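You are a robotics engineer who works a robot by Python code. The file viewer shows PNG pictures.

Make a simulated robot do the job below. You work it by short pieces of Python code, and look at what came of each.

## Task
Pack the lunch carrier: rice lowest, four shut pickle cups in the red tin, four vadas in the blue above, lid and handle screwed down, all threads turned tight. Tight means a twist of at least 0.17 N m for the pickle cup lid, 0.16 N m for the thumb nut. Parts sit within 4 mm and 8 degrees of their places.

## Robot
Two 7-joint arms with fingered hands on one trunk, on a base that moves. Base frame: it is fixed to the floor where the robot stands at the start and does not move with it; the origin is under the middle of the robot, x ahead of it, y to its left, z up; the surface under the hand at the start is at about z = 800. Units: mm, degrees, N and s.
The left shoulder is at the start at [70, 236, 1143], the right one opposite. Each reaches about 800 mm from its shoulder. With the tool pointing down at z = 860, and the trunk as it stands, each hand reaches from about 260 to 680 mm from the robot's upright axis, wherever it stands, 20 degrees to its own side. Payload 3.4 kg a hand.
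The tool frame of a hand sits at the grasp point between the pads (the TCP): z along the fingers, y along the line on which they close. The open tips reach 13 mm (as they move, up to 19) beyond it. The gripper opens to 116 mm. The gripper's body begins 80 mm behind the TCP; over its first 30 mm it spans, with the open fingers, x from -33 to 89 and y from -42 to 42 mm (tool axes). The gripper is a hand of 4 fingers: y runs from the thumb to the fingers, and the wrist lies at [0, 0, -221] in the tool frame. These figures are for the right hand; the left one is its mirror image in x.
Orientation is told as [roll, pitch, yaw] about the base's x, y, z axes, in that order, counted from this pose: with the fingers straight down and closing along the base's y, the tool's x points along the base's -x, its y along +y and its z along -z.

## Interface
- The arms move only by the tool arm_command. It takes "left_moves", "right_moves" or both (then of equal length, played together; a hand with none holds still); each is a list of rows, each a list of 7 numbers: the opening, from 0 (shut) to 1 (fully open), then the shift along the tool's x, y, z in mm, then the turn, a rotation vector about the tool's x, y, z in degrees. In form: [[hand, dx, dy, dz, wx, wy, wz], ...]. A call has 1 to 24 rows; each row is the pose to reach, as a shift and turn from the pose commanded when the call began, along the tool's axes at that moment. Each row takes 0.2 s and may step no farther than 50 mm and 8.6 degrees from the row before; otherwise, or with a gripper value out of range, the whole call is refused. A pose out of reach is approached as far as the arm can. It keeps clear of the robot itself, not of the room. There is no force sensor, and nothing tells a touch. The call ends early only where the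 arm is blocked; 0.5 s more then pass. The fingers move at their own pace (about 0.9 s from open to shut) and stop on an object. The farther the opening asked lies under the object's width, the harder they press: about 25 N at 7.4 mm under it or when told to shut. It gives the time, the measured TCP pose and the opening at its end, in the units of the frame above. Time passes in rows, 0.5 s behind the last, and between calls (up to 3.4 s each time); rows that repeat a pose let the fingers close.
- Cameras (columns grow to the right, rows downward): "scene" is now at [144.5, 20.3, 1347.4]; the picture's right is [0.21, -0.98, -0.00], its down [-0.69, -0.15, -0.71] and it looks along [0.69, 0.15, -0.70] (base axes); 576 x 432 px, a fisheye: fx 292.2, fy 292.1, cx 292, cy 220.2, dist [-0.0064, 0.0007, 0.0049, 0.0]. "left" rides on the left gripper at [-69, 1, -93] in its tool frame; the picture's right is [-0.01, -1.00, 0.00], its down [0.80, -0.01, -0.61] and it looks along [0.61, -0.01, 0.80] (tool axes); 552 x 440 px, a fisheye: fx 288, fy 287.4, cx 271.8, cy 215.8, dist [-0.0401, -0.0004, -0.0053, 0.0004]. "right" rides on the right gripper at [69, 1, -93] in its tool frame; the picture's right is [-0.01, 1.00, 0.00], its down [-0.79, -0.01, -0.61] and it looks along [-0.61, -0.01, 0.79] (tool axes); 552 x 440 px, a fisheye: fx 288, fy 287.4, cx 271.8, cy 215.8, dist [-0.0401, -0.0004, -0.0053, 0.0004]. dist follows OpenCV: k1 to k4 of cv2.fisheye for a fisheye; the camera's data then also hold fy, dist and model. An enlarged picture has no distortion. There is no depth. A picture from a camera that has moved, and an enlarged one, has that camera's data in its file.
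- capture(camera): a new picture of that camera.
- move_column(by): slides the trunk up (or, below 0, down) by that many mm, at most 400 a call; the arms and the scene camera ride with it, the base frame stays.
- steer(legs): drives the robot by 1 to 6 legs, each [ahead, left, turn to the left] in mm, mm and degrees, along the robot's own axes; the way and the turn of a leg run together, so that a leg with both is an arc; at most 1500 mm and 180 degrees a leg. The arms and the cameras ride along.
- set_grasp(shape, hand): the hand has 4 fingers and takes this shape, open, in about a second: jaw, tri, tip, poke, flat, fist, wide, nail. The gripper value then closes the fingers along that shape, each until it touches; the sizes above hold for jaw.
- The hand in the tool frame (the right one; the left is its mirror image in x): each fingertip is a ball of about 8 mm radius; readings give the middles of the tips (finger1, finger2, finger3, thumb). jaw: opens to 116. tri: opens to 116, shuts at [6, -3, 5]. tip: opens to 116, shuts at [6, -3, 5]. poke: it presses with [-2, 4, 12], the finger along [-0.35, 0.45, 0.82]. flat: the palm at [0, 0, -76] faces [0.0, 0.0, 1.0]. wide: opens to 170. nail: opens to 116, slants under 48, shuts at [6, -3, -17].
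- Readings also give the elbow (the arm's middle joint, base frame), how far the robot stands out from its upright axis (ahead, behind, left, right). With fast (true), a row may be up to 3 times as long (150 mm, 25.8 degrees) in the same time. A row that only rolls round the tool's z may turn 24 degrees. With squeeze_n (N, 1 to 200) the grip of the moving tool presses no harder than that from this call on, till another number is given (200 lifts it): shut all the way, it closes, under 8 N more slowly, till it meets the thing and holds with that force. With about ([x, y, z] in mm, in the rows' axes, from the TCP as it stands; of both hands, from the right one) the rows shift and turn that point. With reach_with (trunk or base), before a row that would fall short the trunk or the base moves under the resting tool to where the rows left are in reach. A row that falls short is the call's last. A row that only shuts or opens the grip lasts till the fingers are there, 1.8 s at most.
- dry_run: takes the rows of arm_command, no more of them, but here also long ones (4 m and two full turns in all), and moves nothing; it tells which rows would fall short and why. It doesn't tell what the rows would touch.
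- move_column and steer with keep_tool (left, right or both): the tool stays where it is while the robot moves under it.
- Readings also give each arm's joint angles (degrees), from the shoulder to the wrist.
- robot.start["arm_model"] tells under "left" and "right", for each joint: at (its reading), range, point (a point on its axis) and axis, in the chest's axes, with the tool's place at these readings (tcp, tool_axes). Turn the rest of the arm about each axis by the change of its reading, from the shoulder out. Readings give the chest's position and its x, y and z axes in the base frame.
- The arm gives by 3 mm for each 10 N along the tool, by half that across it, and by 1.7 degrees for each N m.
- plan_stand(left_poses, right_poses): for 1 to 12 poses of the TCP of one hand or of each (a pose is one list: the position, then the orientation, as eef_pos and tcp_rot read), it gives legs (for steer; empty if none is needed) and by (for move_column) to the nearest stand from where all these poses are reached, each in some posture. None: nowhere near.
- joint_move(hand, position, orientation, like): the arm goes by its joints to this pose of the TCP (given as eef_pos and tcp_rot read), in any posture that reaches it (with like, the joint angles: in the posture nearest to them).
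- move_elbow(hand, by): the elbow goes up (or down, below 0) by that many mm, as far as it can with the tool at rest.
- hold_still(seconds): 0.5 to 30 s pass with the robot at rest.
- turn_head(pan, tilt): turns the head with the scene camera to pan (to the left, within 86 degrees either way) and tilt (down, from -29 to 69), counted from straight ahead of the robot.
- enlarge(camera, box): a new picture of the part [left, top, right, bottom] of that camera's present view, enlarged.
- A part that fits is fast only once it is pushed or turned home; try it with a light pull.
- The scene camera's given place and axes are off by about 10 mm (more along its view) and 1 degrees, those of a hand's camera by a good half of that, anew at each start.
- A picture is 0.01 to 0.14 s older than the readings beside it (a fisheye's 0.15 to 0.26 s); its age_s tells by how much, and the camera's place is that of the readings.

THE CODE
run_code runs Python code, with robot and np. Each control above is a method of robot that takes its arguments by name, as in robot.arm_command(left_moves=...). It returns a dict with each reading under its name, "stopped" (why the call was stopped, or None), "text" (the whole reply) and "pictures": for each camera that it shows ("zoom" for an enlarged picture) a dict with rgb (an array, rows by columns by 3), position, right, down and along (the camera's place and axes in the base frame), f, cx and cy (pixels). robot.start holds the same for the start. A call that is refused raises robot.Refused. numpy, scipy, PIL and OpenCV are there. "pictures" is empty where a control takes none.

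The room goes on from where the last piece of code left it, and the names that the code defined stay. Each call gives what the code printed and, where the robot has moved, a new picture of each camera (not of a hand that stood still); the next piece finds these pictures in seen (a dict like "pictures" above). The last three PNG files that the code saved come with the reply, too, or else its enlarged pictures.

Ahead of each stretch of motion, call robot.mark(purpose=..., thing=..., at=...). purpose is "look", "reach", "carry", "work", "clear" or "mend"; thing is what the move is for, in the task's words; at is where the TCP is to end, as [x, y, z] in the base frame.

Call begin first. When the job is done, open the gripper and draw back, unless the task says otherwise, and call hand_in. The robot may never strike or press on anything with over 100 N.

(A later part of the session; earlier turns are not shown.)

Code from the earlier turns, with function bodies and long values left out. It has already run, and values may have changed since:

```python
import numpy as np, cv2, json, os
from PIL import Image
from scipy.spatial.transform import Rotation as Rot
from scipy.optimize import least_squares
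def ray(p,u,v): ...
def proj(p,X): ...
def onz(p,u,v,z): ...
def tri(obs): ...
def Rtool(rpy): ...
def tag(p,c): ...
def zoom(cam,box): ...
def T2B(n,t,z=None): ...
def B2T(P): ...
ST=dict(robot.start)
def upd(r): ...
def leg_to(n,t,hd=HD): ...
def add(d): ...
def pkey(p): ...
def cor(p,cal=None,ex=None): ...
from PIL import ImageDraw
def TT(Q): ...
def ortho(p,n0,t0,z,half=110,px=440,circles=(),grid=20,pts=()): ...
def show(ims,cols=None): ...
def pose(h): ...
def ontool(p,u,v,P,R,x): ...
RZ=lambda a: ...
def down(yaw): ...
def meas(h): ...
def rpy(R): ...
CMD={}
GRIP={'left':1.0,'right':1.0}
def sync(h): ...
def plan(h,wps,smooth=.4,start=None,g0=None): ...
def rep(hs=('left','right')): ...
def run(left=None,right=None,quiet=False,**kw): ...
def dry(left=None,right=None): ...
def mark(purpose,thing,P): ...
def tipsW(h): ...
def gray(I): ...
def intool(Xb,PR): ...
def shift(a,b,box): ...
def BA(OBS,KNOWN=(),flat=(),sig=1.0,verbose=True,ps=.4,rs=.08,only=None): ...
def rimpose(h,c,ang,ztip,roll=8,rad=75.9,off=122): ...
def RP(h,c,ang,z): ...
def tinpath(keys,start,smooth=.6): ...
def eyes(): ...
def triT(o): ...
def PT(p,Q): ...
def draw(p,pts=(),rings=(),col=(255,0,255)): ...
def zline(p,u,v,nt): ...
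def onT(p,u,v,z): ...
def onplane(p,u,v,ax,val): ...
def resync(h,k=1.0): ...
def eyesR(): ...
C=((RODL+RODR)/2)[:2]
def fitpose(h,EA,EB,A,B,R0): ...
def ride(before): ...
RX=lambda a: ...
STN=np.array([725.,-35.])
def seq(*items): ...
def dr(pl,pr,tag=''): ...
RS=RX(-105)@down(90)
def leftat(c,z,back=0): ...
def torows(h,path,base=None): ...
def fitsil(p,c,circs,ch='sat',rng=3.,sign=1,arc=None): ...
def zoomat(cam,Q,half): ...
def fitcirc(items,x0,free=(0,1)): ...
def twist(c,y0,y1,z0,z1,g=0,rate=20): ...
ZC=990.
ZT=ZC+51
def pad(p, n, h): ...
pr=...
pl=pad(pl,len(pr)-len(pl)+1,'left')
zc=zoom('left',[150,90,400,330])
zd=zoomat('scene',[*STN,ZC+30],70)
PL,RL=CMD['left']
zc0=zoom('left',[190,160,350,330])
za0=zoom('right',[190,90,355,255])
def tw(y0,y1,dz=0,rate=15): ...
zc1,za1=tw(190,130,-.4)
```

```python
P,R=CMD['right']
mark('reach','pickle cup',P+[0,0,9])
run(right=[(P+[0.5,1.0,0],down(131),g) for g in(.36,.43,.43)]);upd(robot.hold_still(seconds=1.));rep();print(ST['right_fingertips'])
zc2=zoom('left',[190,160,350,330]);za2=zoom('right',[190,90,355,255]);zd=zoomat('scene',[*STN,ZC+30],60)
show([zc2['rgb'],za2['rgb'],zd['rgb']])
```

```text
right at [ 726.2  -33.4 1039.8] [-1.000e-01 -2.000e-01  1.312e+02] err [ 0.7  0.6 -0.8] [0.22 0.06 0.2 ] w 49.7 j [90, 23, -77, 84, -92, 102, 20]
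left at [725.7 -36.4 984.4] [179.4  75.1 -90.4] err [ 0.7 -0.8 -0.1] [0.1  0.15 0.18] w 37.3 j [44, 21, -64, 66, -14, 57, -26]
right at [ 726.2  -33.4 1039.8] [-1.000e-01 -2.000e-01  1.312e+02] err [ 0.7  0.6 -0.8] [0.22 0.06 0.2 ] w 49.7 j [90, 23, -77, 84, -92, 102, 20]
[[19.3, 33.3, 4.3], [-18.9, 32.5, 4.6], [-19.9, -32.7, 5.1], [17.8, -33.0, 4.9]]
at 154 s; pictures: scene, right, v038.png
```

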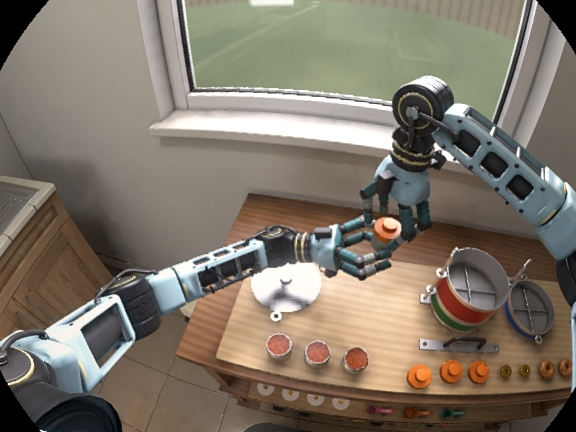

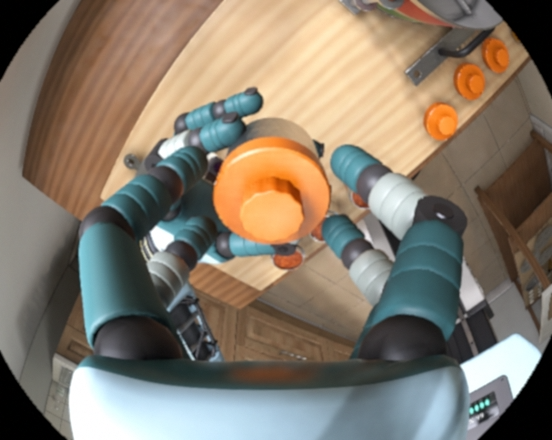

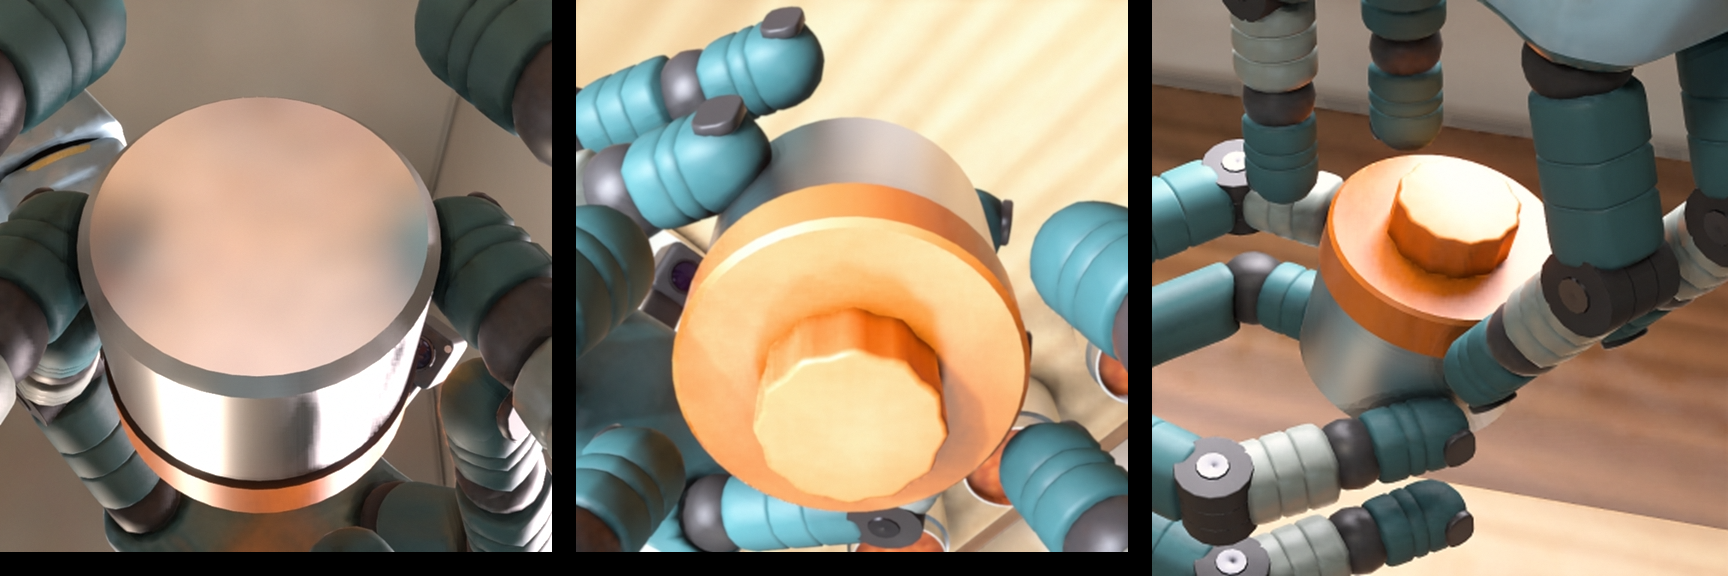

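```python
kn,e=triT([(za2,275,426),(zd,306,200)]);print(kn,e,meas('right')[0])
RY=lambda a:Rot.from_euler('y',a,degrees=True).as_matrix()
def pinch(Q,yaw,side=1,tilt=8):
    """pose that puts the middle of the pair at x=19*side on Q"""
    R=down(yaw)@RY(-tilt*side);return np.array(Q,float)-R@np.array([19.*side,0,4.7]),R
resync('right',.7)
K=kn-[0,0,2.8]
P,R=CMD['right'];Pk,Rk=pinch(K,135)
pr=plan('right',[(P+[0,0,13],None,.42,50),(Pk+[0,0,3],Rk,.33,50,30),(Pk,Rk,.3,20)],smooth=.3)
mark('reach','pickle cup',Pk)
run(right=pr);upd(robot.hold_still(seconds=.5));print(tipsW('right'))
za=zoom('right',[190,70,355,235]);zd=zoomat('scene',[*STN,ZC+40],60)
show([za['rgb'],zd['rgb']])
```

```text
[ 724.2  -33.4 1046.3] [0.2 0.2] [ 726.22793893  -33.42081253 1039.8       ]
right at [ 712.2  -20.9 1051.6] [  0.   -7.9 135.4] err [ 0.8 -0.3  0.8] [-0.07 -0.07  0.4 ] w 34.2 j [90, 23, -76, 82, -84, 102, 16]
[[ 707.8  -51.5 1044.4]
 [ 680.7  -24.6 1049.4]
 [ 715.7   10.5 1049.9]
 [ 743.1  -14.6 1044. ]]
at 156 s; pictures: scene, right, v039.png
```

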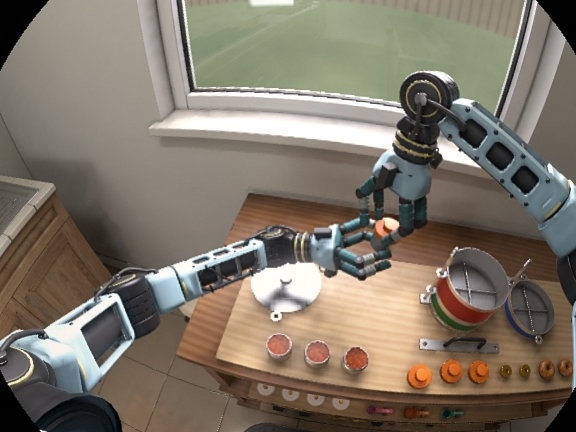

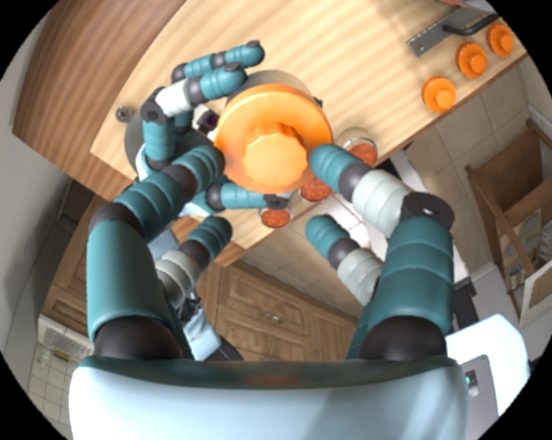

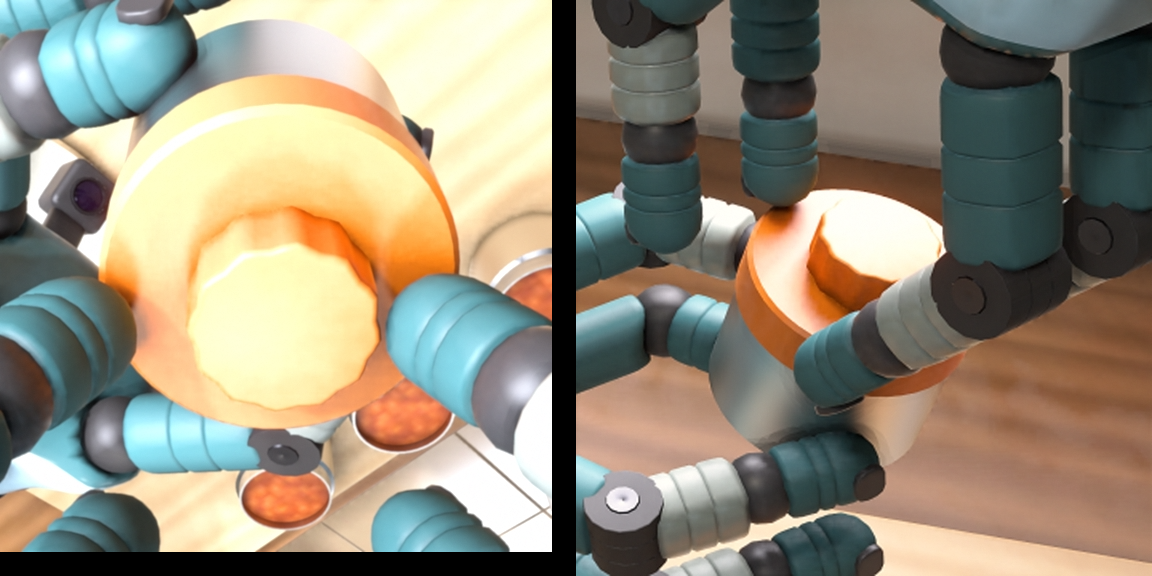

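```python
zc3=zoom('left',[190,160,350,330])
kn2,e=triT([(za,283,325),(zd,882-576,236)]);print(kn2,e,kn)
print(shift(zc2,zc3,[120,80,400,140]),shift(zc2,zc3,[150,350,380,410]),shift(zc2,zc3,[170,455,360,520]))
show([zc2['rgb'],zc3['rgb']])
```

```text
[ 723.   -35.5 1046.6] [0.1 0.1] [ 724.2  -33.4 1046.3]
(0, -2, 0.92) (-1, 9, 0.92) (-2, -5, 0.74)
at 156 s; pictures: v040.png
```

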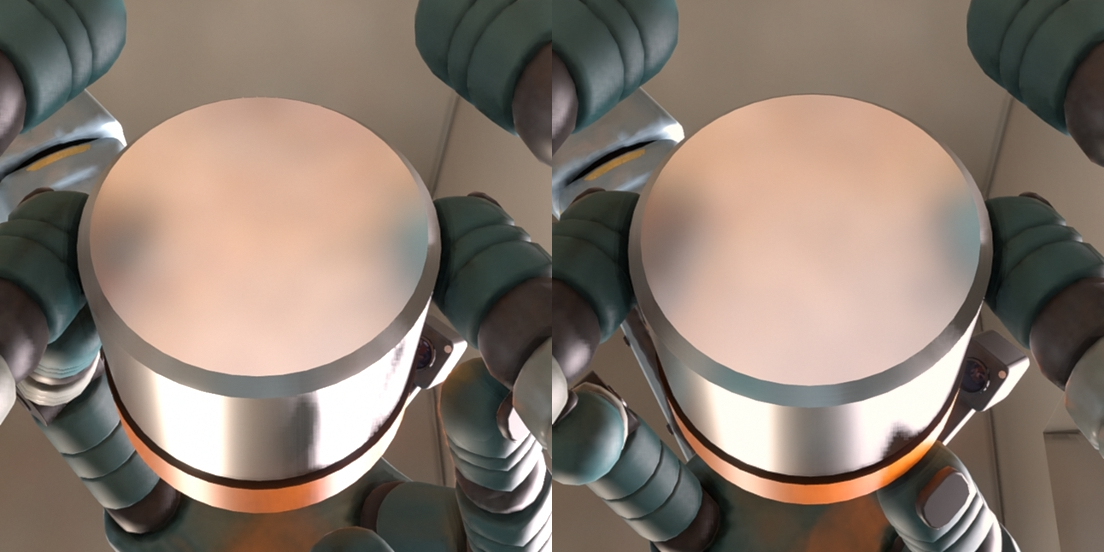

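```python
P,R=CMD['right'];P1=P+[-1.6,-1.6,0]
run(right=[(P1,R,g) for g in(.25,.1,.1,.1)]);print(ST['right_fingertips'],tipsW('right'))
mark('clear','pickle cup',leftat(STN,ZC+14,70))
run(left=plan('left',[(None,None,.6,50,41,.4),(leftat(STN,ZC+14,60),RS,.62,120)],smooth=.3));upd(robot.hold_still(seconds=.5));rep()
za=zoom('right',[190,70,355,235]);zd=zoomat('scene',[*STN,ZC+40],60);zc4=zoom('left',[200,90,350,250])
show([za['rgb'],zd['rgb'],zc4['rgb']])
```

```text
right at [ 708.7  -21.3 1051.5] [ -0.3  -8.  135.3] err [-1.   0.8  0.7] [ 0.21 -0.21  0.26] w 26.6 j [90, 23, -75, 83, -84, 102, 16]
[[19.1, 18.9, 3.3], [-19.5, 5.3, -2.4], [-18.9, -6.3, -1.9], [17.7, -23.1, 3.8]] [[ 708.6  -47.7 1045.5]
 [ 691.5  -11.8 1056.6]
 [ 700.    -3.9 1056. ]
 [ 737.1  -16.9 1045.4]]
left at [725.8  21.8 969.9] [179.4  75.2 -90.4] err [ 0.8 -0.6  0.9] [0.2  0.15 0.18] w 70.6 j [43, 28, -64, 66, -12, 63, -27]
left at [725.7  21.7 969.9] [179.4  75.2 -90.4] err [ 0.7 -0.6  0.9] [0.2  0.15 0.18] w 70.7 j [43, 28, -64, 66, -12, 63, -27]
right at [ 709.   -20.8 1050.7] [-1.000e-01 -8.100e+00  1.351e+02] err [-0.7  1.4 -0.1] [0.14 0.   0.09] w 27.0 j [90, 23, -75, 83, -84, 102, 16]
at 161 s; pictures: scene, right, left, v041.png
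```

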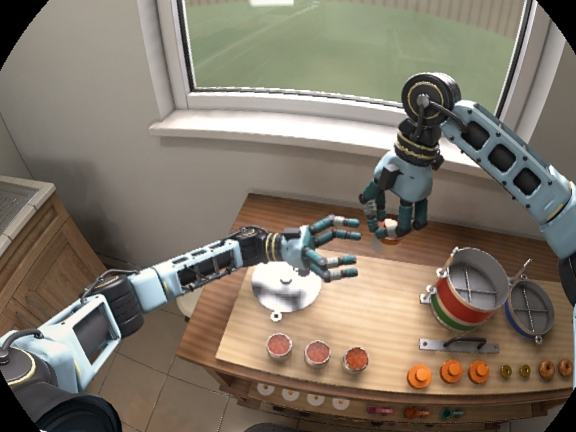

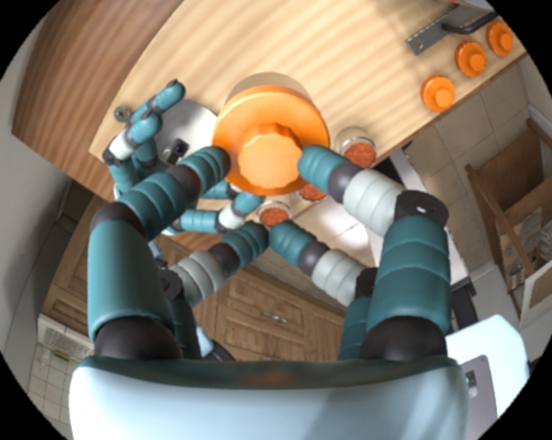

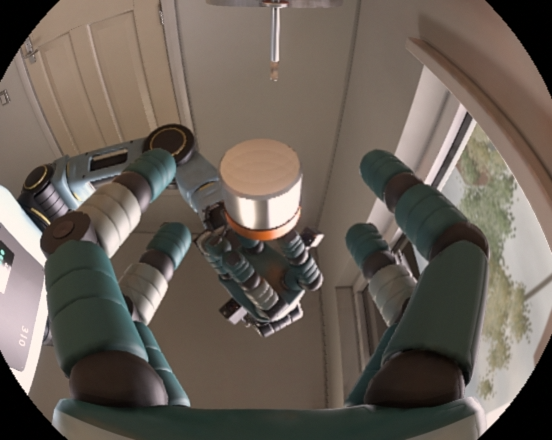

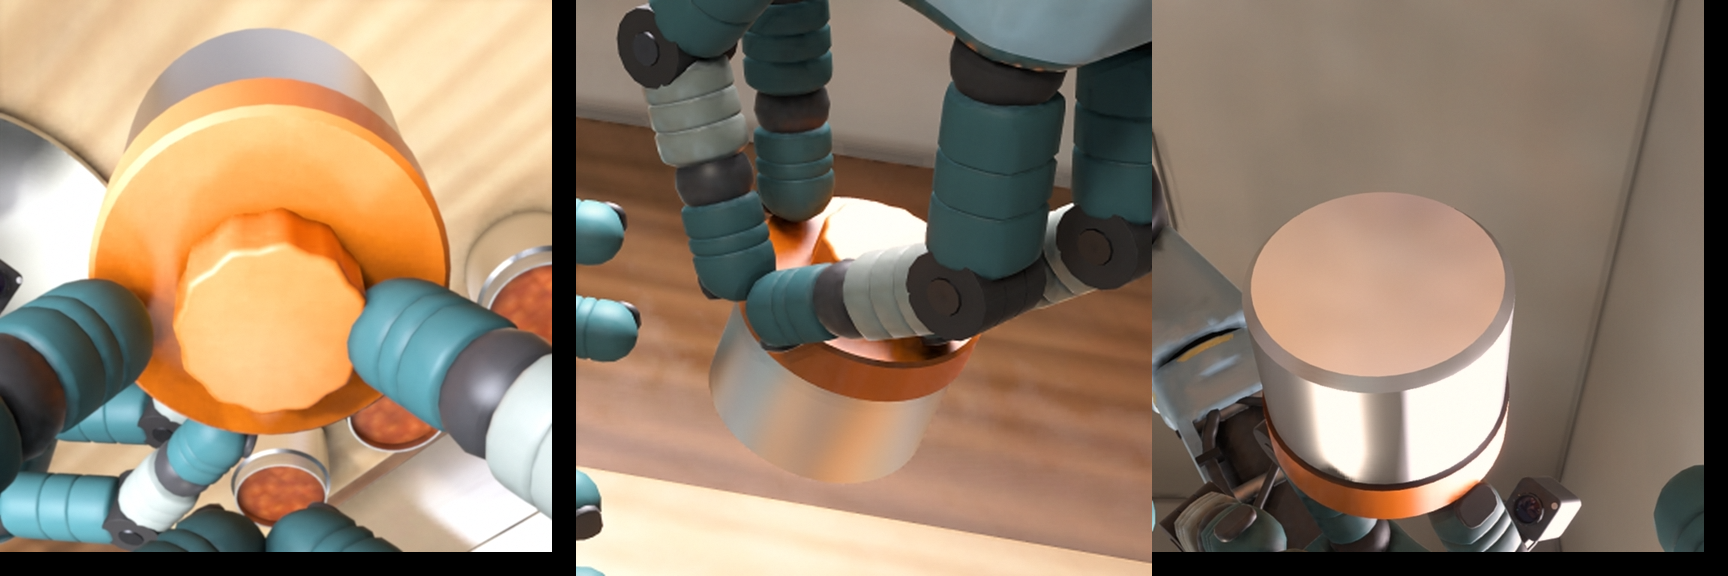

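```python
zt=zoom('left',[268,212,318,262]);zt2=zoom('right',[195,125,260,190]);zt3=zoom('left',[195,212,250,267])
show([zt['rgb'],zt2['rgb'],zt3['rgb']])
print(triT([(za,271,328),(zd,880-576,243)]))
```

```text
(array([ 722.5,  -36. , 1044.5]), array([0.5, 0.5]))
at 161 s; pictures: v042.png
```

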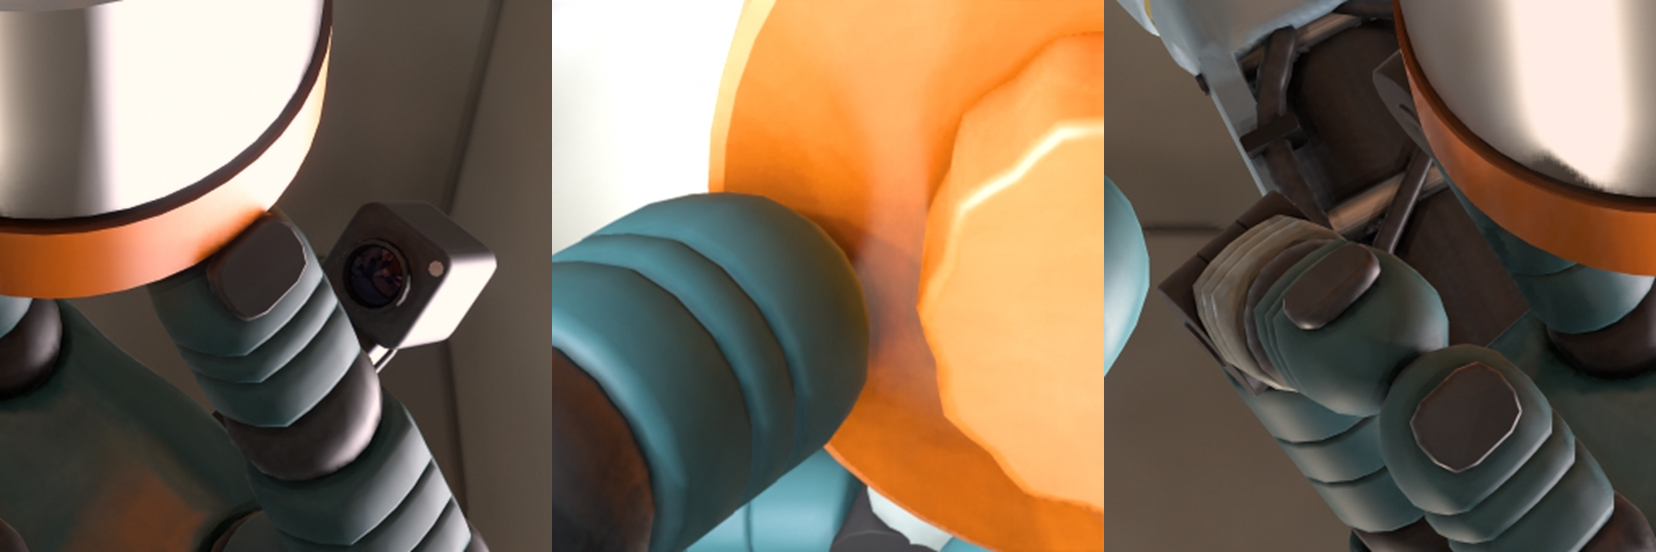

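```python
upd(robot.hold_still(seconds=1.5));zc5=zoom('left',[200,90,350,250]);za5=zoom('right',[190,70,355,235])
print(shift(zc4,zc5,[90,180,370,400]),shift(za,za5,[170,200,360,420]))
def rayT(p,u,v):
    q=cor(p);return B2T(q['position']),B2T(ray(q,u,v))
def axis(top,p,u,v,H=55.5):
    o,d=rayT(p,u,v);b=d@(o-top);c=(o-top)@(o-top)-H*H;s=-b-np.sqrt(b*b-c);return o+s*d
top=np.array([722.6,-35.8,1045.0]);bot=axis(top,zc4,226,283);print(bot.round(1),np.degrees(np.arccos((top-bot)[2]/55.5)).round(1))
o,d=rayT(zc4,226,283)
print('diam at that depth',np.linalg.norm(bot-o)*np.arccos(rayT(zc4,91,290)[1]@rayT(zc4,362,280)[1]))
zr=zoomat('scene',[*C,900],120)
def cyl(p,top,bot,col=(0,255,0)):
    I=Image.fromarray(p['rgb'].copy());dd=ImageDraw.Draw(I);ax=(top-bot)/np.linalg.norm(top-bot);e1=np.cross(ax,[1,0,0]);e1/=np.linalg.norm(e1);e2=np.cross(ax,e1);a=np.linspace(0,2*np.pi,60)
    for hgt,r in((0,23.3),(1.5,25),(32,26),(43,26),(55.5,12.7)):
        uv=PT(p,bot+ax*hgt+r*(np.outer(np.cos(a),e1)+np.outer(np.sin(a),e2)));dd.line([tuple(q) for q in uv],fill=col)
    return I
show([cyl(p,top,bot) for p in(za,zd,zc4)]+[zr['rgb']],2)
```

```text
(0, 0, 1.0) (0, 0, 1.0)
[721.5 -27.5 990.1] 8.6
diam at that depth 46.716116827006815
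at 163 s; pictures: scene, v043.png
```

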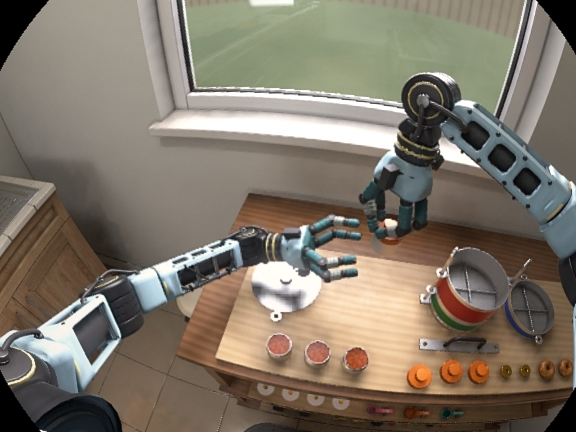

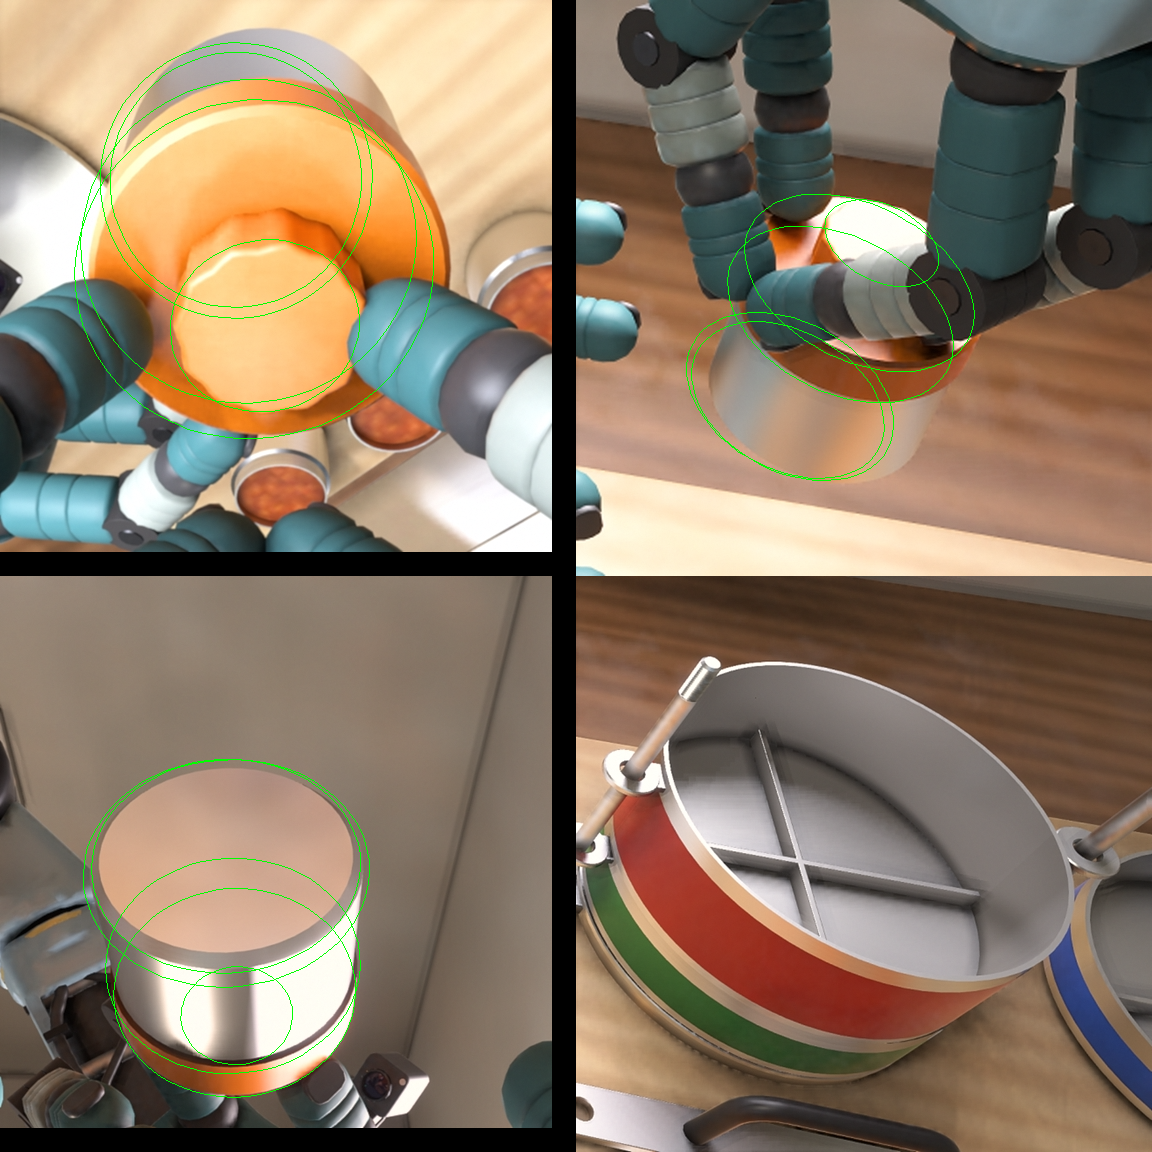

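```python
def fitcup(items,top0):
    a=np.linspace(0,2*np.pi,360)
    def unp(x):
        Rr=Rot.from_rotvec([x[3],x[4],0]).as_matrix();return x[:3],Rr
    def res(x):
        top,Rr=unp(x);out=[]
        for p,pts,depth,r in items:
            uv=PT(p,top+(np.c_[r*np.cos(a),r*np.sin(a),np.full(len(a),-depth)])@Rr.T)
            for q in pts:
                d=np.linalg.norm(uv-q,axis=1);i=d.argmin();tn=uv[(i+1)%359]-uv[i-1 if i else 358];tn/=np.linalg.norm(tn);out.append(np.cross(tn,np.array(q)-uv[i]))
        return out
    s=least_squares(res,[*top0,0,0],x_scale=[1,1,1,.02,.02]);top,Rr=unp(s.x)
    return top,top-55.5*Rr[:,2],np.degrees(s.x[3:]),np.abs(s.fun).max()
import warnings;warnings.filterwarnings('ignore')
top,bot,tl,er=fitcup([(za,[(175,68),(215,38),(268,28),(320,40),(365,75)],54,25),(za,[(165,112),(215,85),(268,78),(320,87),(370,115)],23.7,26),(za,[(176,320),(265,243),(362,300),(270,410)],0,12.7),
  (zd,[(136,400),(164,445),(214,473),(269,483),(319,470)],54,25),(zd,[(224,372),(274,396),(314,402),(354,393)],23.7,26)],top)
print(top.round(1),bot.round(1),tl.round(1),er)
print('cross',onT(zr,798-576,863-576,827+47),'ends',onT(zr,760-576,729-576,874),onT(zr,979-576,893-576,874),'rod',onT(zr,709-576,663-576,1003.6))
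show([cyl(p,top,bot) for p in(za,zd,zc4)])
```

```text
[ 722.3  -36.4 1046.6] [719.6 -32.7 991.3] [3.8 2.8] 5.777594974122072
cross [ 731.  -270.6  874. ] ends [ 809.6 -270.8  874. ] [ 733.  -349.1  874. ] rod [ 730.5 -176.4 1003.6]
at 163 s; pictures: v044.png
```

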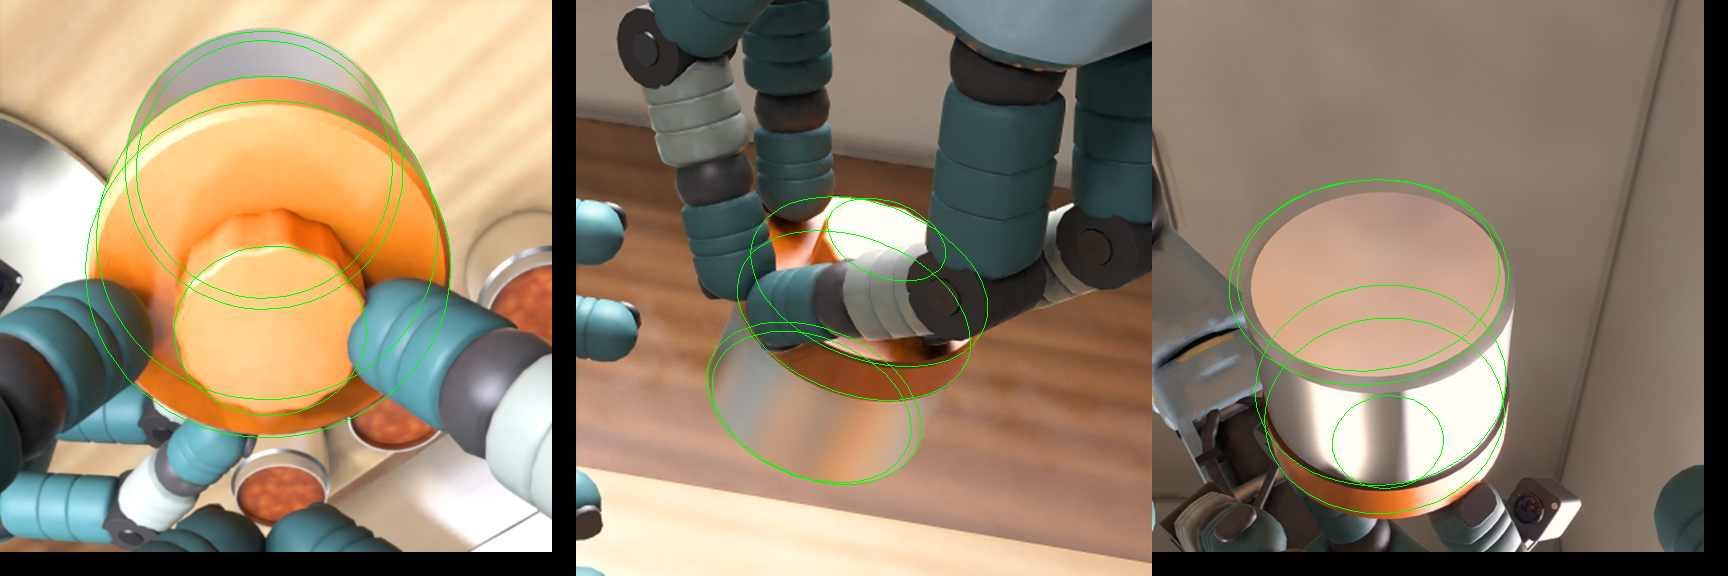

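```python
CC=np.array([731.5,-270.8]);FLOOR=864.
def hold(h,bot,top):
    P,R=meas(h);return R.T@(np.array(bot)-P),R.T@((np.array(top)-bot)/np.linalg.norm(np.array(top)-bot))
def upright(Hd,R0,Q):
    b,a=Hd;w=R0@a;ax=np.cross(w,[0,0,1]);R=Rot.from_rotvec(ax/max(np.linalg.norm(ax),1e-9)*np.arcsin(np.linalg.norm(ax))).as_matrix()@R0
    return np.array(Q,float)-R@b,R
def spot(az,r=45.8): return CC+r*np.array([np.cos(np.radians(az+.3)),np.sin(np.radians(az+.3))])
H=hold('right',np.array([720.5,-33,991.3]),[722.3,-36.4,1046.6]);resync('right',.6)
T=spot(315);R0=RZ(-8)@CMD['right'][1]
W=lambda Q:upright(H,R0,Q)
pr=plan('right',[(*W([728,-70,1022]),.1,90),(*W([T[0]-4,T[1]+25,1022]),.1,140),(*W([*T,1000]),.1,100),(*W([*T,885]),.1,100)],smooth=.6)
dry(right=pr)
mark('carry','pickle cup',W([*T,FLOOR])[0])
run(right=pr);upd(robot.hold_still(seconds=.5));rep(['right'])
za=zoom('right',[150,10,400,260]);zr=zoomat('scene',[*CC,920],120)
show([za['rgb'],zr['rgb']])
```

```text
21 rows; every row is in reach
right fingertips at the last pose, as now bent (base frame): [[812.0, -34.0, 938.0], [787.0, -4.0, 944.0], [794.0, 8.0, 944.0], [834.0, 2.0, 937.0]]
right at [ 756.1 -287.8  943.2] [  1.2  -4.5 127. ] err [ 3.1 -2.3  0.1] [0.09 0.22 0.12] w 26.3 j [83, 53, -83, 78, -90, 92, -12]
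right at [ 755.9 -287.8  943.1] [  1.2  -4.5 127. ] err [ 2.9 -2.3 -0. ] [0.09 0.22 0.12] w 26.3 j [83, 53, -84, 78, -90, 92, -12]
at 169 s; pictures: scene, right, v045.png
```

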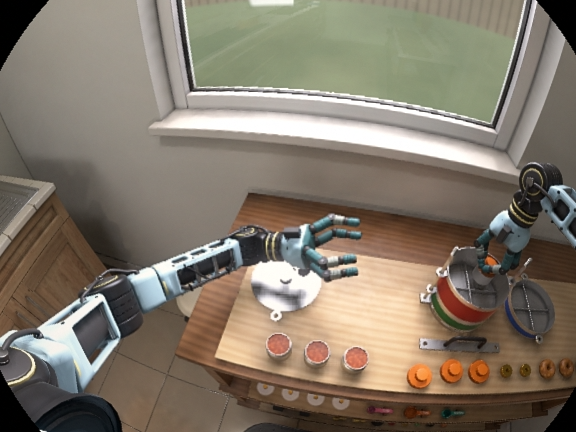

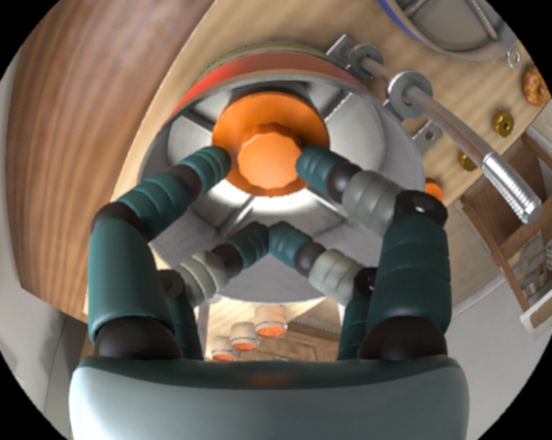

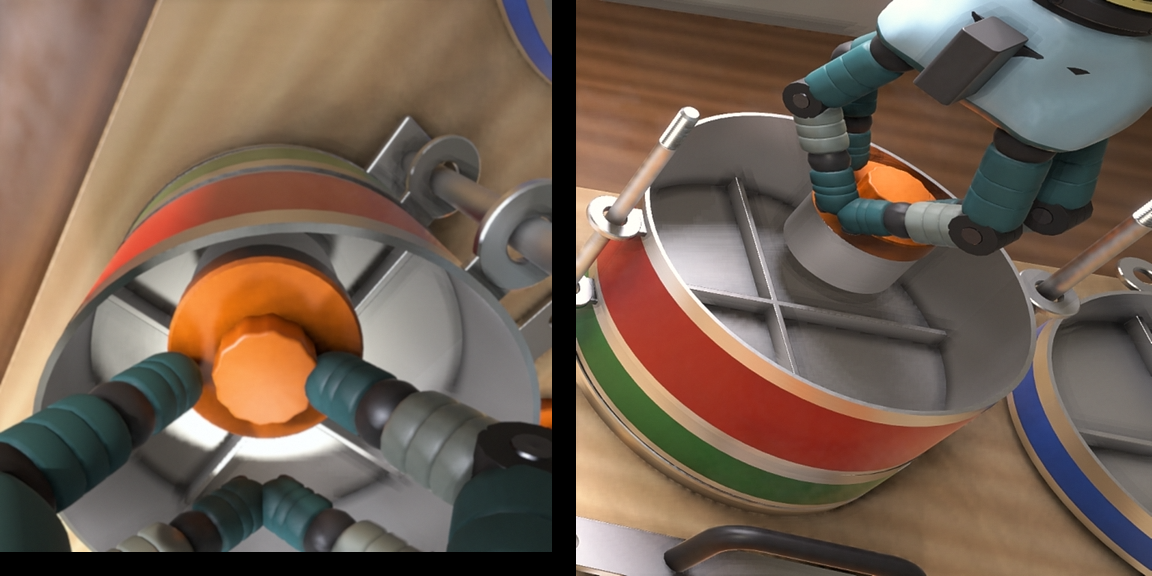

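```python
def cupnow(H):
    P,R=meas('right');b=P+R@H[0];return b+55.5*R@H[1],b
def tinov(I,p,c,ztop,zdiv):
    d=ImageDraw.Draw(I);a=np.linspace(0,2*np.pi,90)
    d.line([tuple(q) for q in PT(p,np.c_[c[0]+77*np.cos(a),c[1]+77*np.sin(a),np.full(90,ztop)])],fill=(255,0,255))
    for an in(.3,90.3):
        u=np.array([np.cos(np.radians(an)),np.sin(np.radians(an)),0]);d.line([tuple(q) for q in PT(p,np.array([*c,zdiv])+np.outer(np.linspace(-77,77,20),u))],fill=(255,0,255))
    return I
top,bot=cupnow(H);print(top.round(1),bot.round(1),T)
show([tinov(cyl(p,top,bot),p,CC,927,874) for p in(za,zr)])
```

```text
[ 767.  -305.3  940.4] [ 766.8 -305.2  884.9] [ 764.0546159  -303.01547739]
at 169 s; pictures: v046.png
```

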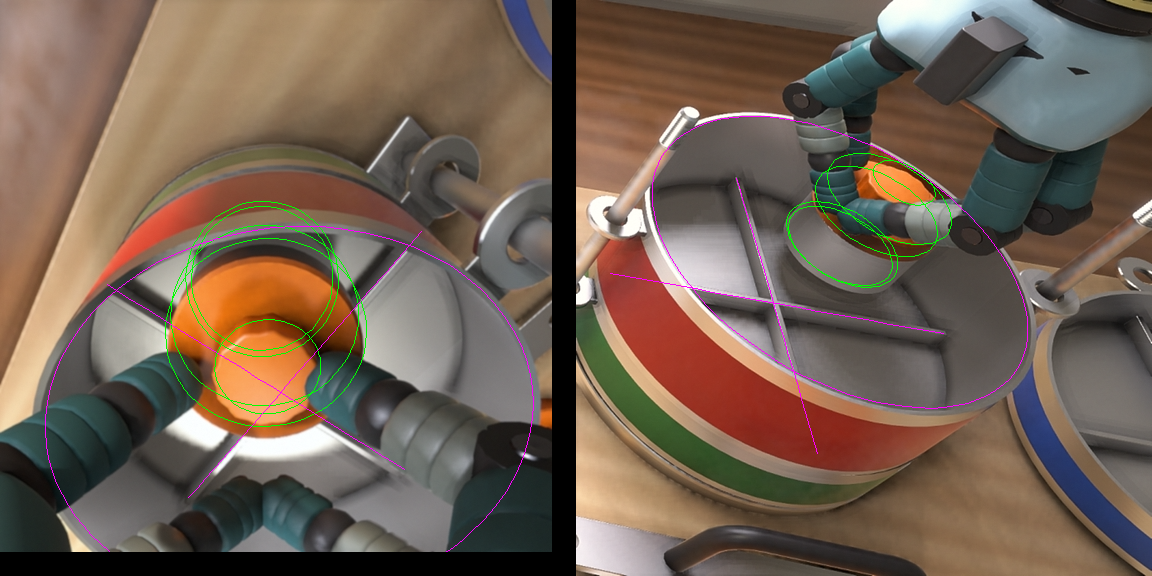

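```python
top,bot,tl,er=fitcup([(za,[(190,290),(220,266),(265,256),(310,265),(345,295)],23.7,26),(za,[(214,370),(265,333),(265,424),(308,355)],0,12.7),(za,[(265,438),(215,425),(168,340),(362,345)],12.5,26),
  (zr,[(209,235),(224,265),(254,285),(289,293),(314,285)],54,25)],top)
print(top.round(1),bot.round(1),tl.round(1),er)
show([tinov(cyl(p,top,bot),p,CC,927,874) for p in(za,zr)])
```

```text
[ 765.3 -301.3  939.9] [ 759.4 -300.2  884.8] [1.1 6.1] 6.835203223650596
at 169 s; pictures: v047.png
```

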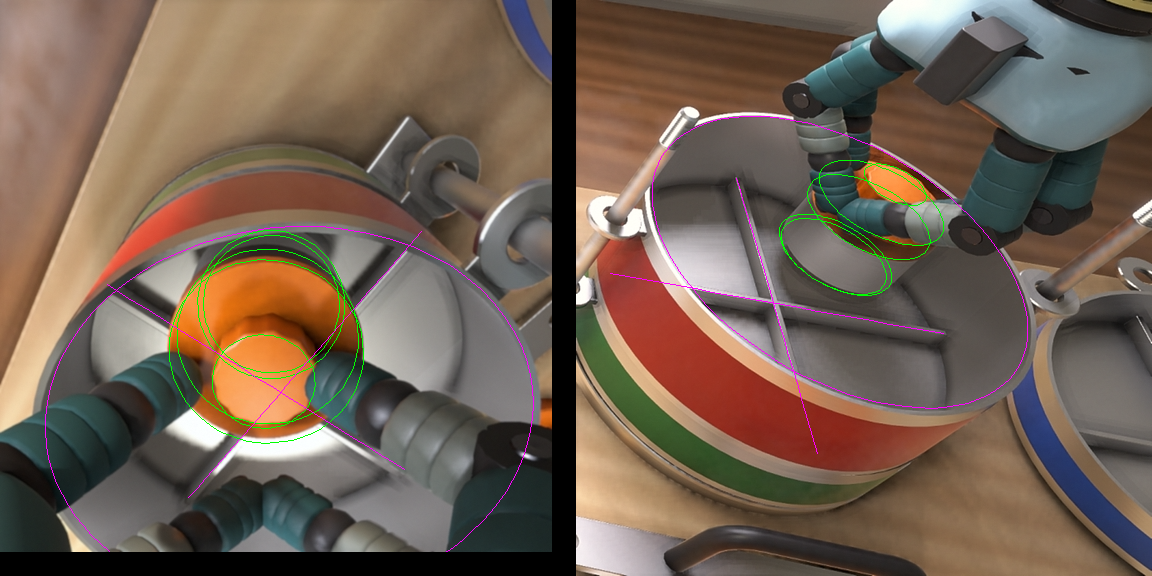

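```python
resync('right')
H=hold('right',np.array([761.3,-301.4,884.8]),[765.8,-302.6,940.1]);R0=CMD['right'][1]
W=lambda Q:upright(H,R0,Q)
run(right=plan('right',[(*W([*T,876]),.1,25,15),(*W([*T,FLOOR-.8]),.1,25)],smooth=.3));upd(robot.hold_still(seconds=.5));rep(['right'])
za=zoom('right',[150,10,400,260]);zr=zoomat('scene',[*CC,920],120)
top,bot=cupnow(H);print(top.round(1),bot.round(1))
show([tinov(cyl(p,top,bot),p,CC,927,874) for p in(za,zr)])
```

```text
right at [ 753.1 -287.1  925.3] [ -1.8  -0.7 127.2] err [-0.9  1.1  4.7] [ 0.02 -0.03  0.19] w 26.1 j [80, 56, -84, 84, -94, 86, -9]
right at [ 753.  -287.1  925.1] [ -1.8  -0.6 127.2] err [-1.   1.1  4.5] [-0.06 -0.09  0.19] w 26.1 j [80, 56, -84, 84, -94, 86, -9]
[ 763.1 -301.9  923.3] [ 763.2 -302.   867.8]
at 171 s; pictures: scene, right, v048.png
```

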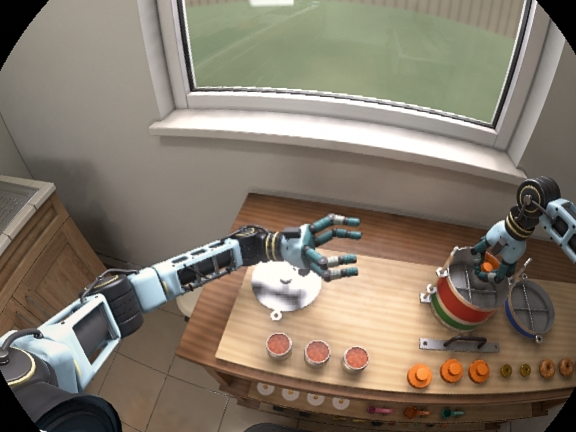

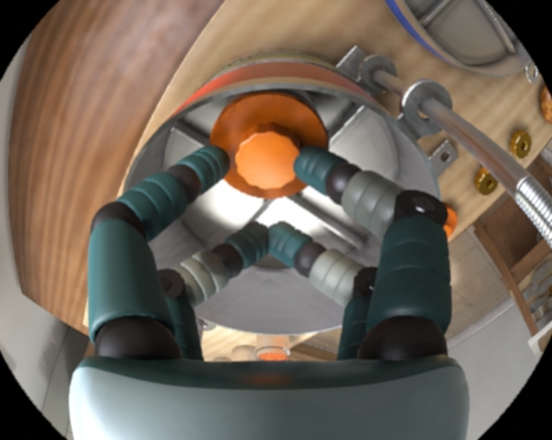

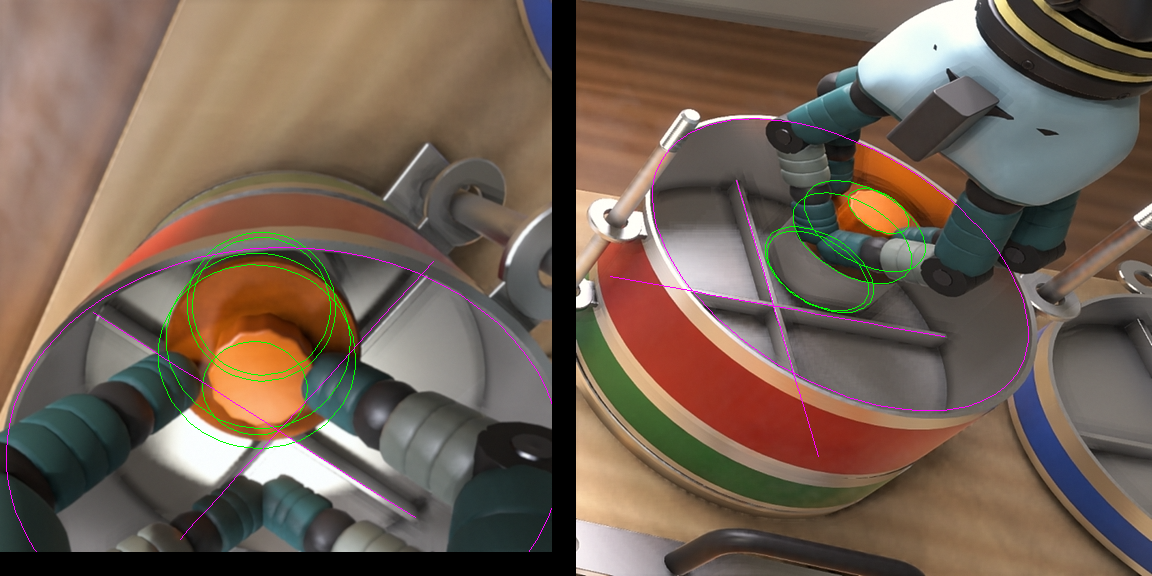

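```python
P,R=CMD['right']
mark('clear','pickle cup',P+[0,0,45])
run(right=plan('right',[(P+[0,0,3.5],None,.1,25),(None,None,.36,50,41,.4),(P+[0,0,45],None,.36,90)],smooth=.3));upd(robot.hold_still(seconds=.5))
za=zoom('right',[150,10,400,260]);zr=zoomat('scene',[*CC,920],120)
show([tinov(cyl(p,np.array([*T,919.5]),np.array([*T,864.])),p,CC,927,874) for p in(za,zr)]+[za['rgb'],zr['rgb']],2)
```

```text
right at [ 752.1 -286.2  964.9] [ -1.7  -1.1 127.1] err [-1.9  1.9 -0.7] [0.27 0.29 0.09] w 42.0 j [84, 56, -82, 85, -92, 91, -8]
at 174 s; pictures: scene, right, v049.png
```

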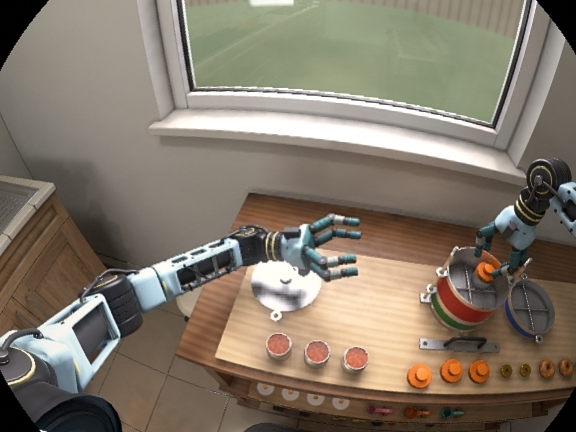

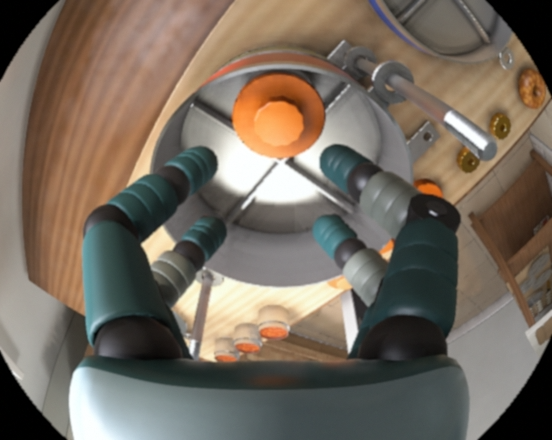

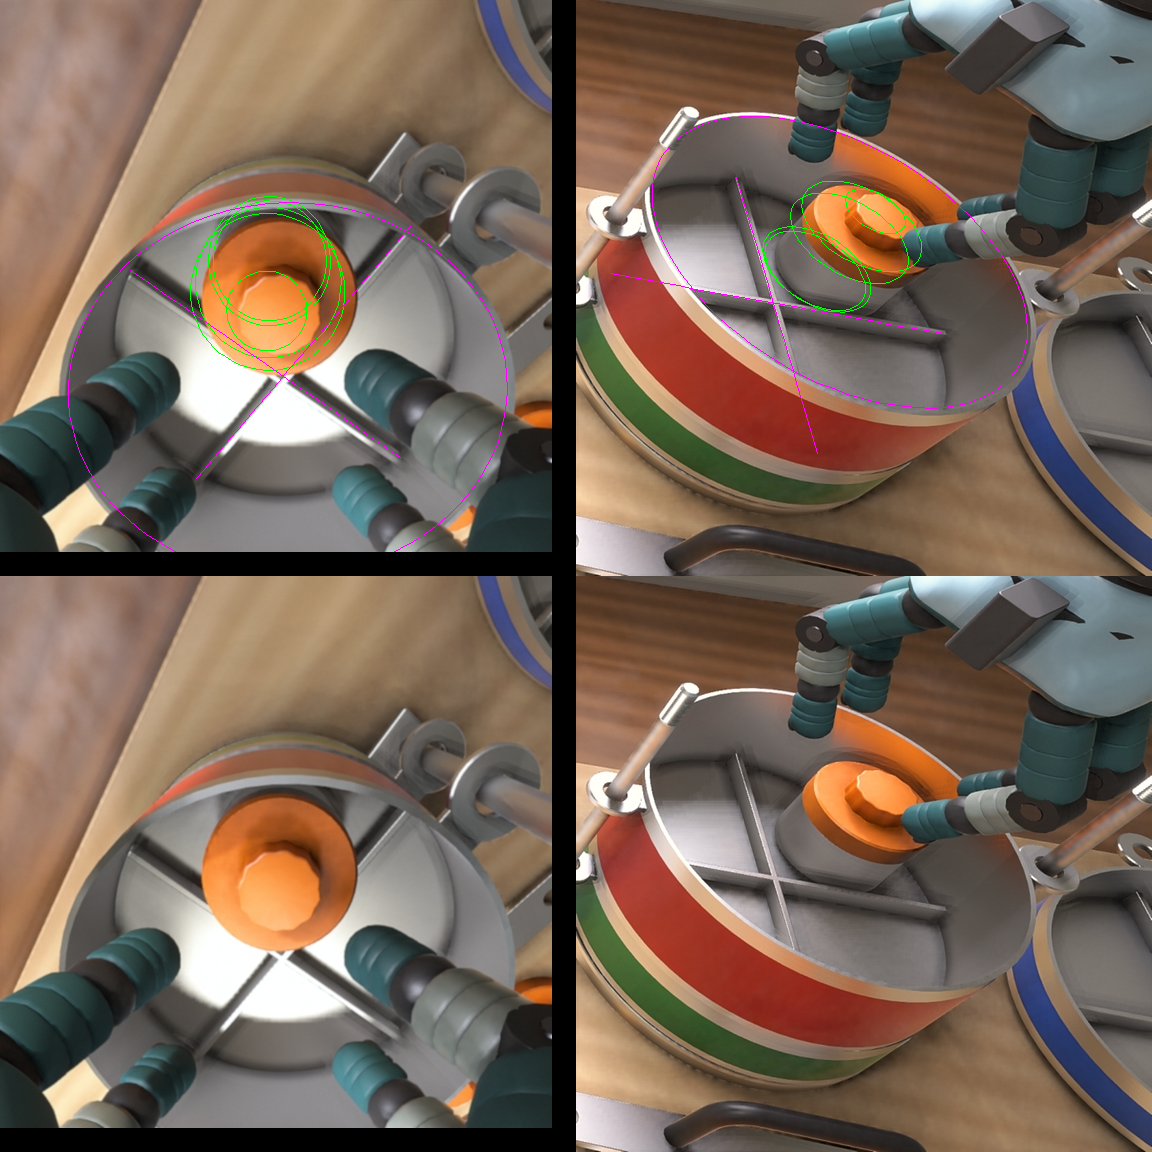

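```python
k,e=triT([(za,279,319),(zr,310,222)]);print(k,e,k[:2]-CC,T-CC)
zq=zoom('right',[225,65,335,175]);zs=zoomat('scene',[*T,905],45)
for p in(zq,zs): print(fitsil(p,k[:2],[(k[2]-12.3,25.6),(k[2]-23.7,25.6)],rng=3))
show([cyl(p,k,k-[0,0,55.5]) for p in(zq,zs)])
```

```text
[ 759.  -304.9  919.9] [1.3 1.3] [ 27.5 -34.1] [ 32.5546159  -32.21547739]
(array([ 759.7 , -303.55]), 0.38, np.float32(39.8))
(array([ 762.8, -308.3]), 0.66, np.float32(28.1))
at 174 s; pictures: v050.png
```

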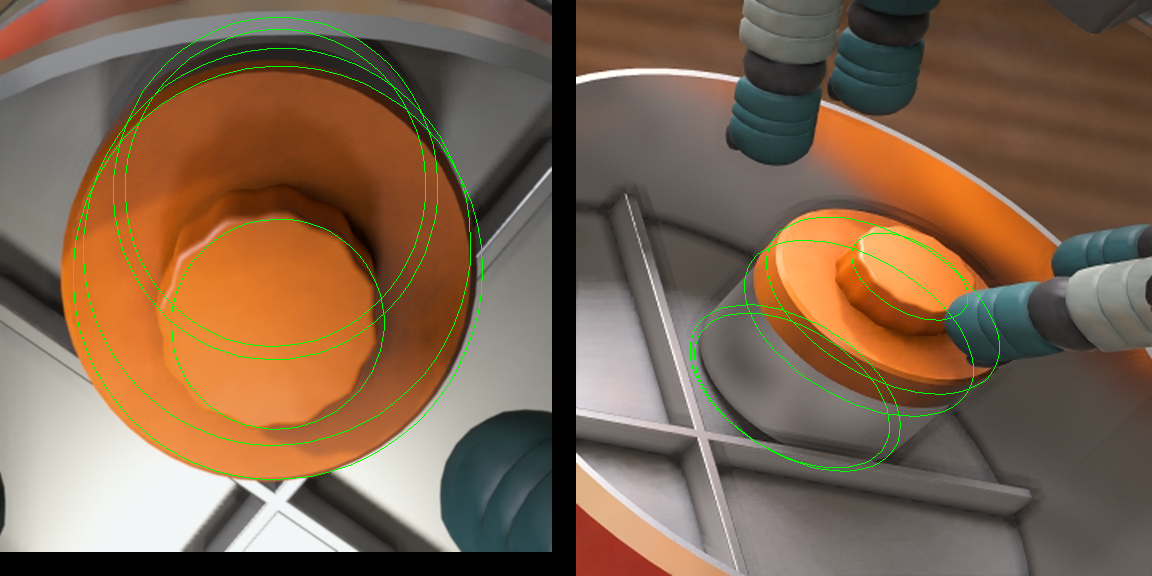

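```python
k,er=fitcirc([(zq,[(160,315),(268,214),(375,290),(270,428),(200,245),(340,400)],0,12.7),(zq,[(270,479),(150,445),(390,440),(63,280),(474,270)],-12.3,25.8),
 (zs,[(276,250),(309,226),(354,235),(396,275),(359,312),(309,297)],0,12.7),(zs,[(200,255),(254,210),(274,355),(354,382)],-11.8,25.3)],[760,-304,921],(0,1,2))
x,e=triT([(zq,277,502),(zs,702-576,436)]);print(k,er,x,e,k[:2]-x[:2])
show([cyl(p,k,k-[0,0,55.5]) for p in(zq,zs)])
```

```text
[ 760.25 -305.01  921.66] 1.51 [ 730.2 -269.6  877. ] [0.7 0.7] [ 30.05 -35.41]
at 174 s; pictures: v051.png
```

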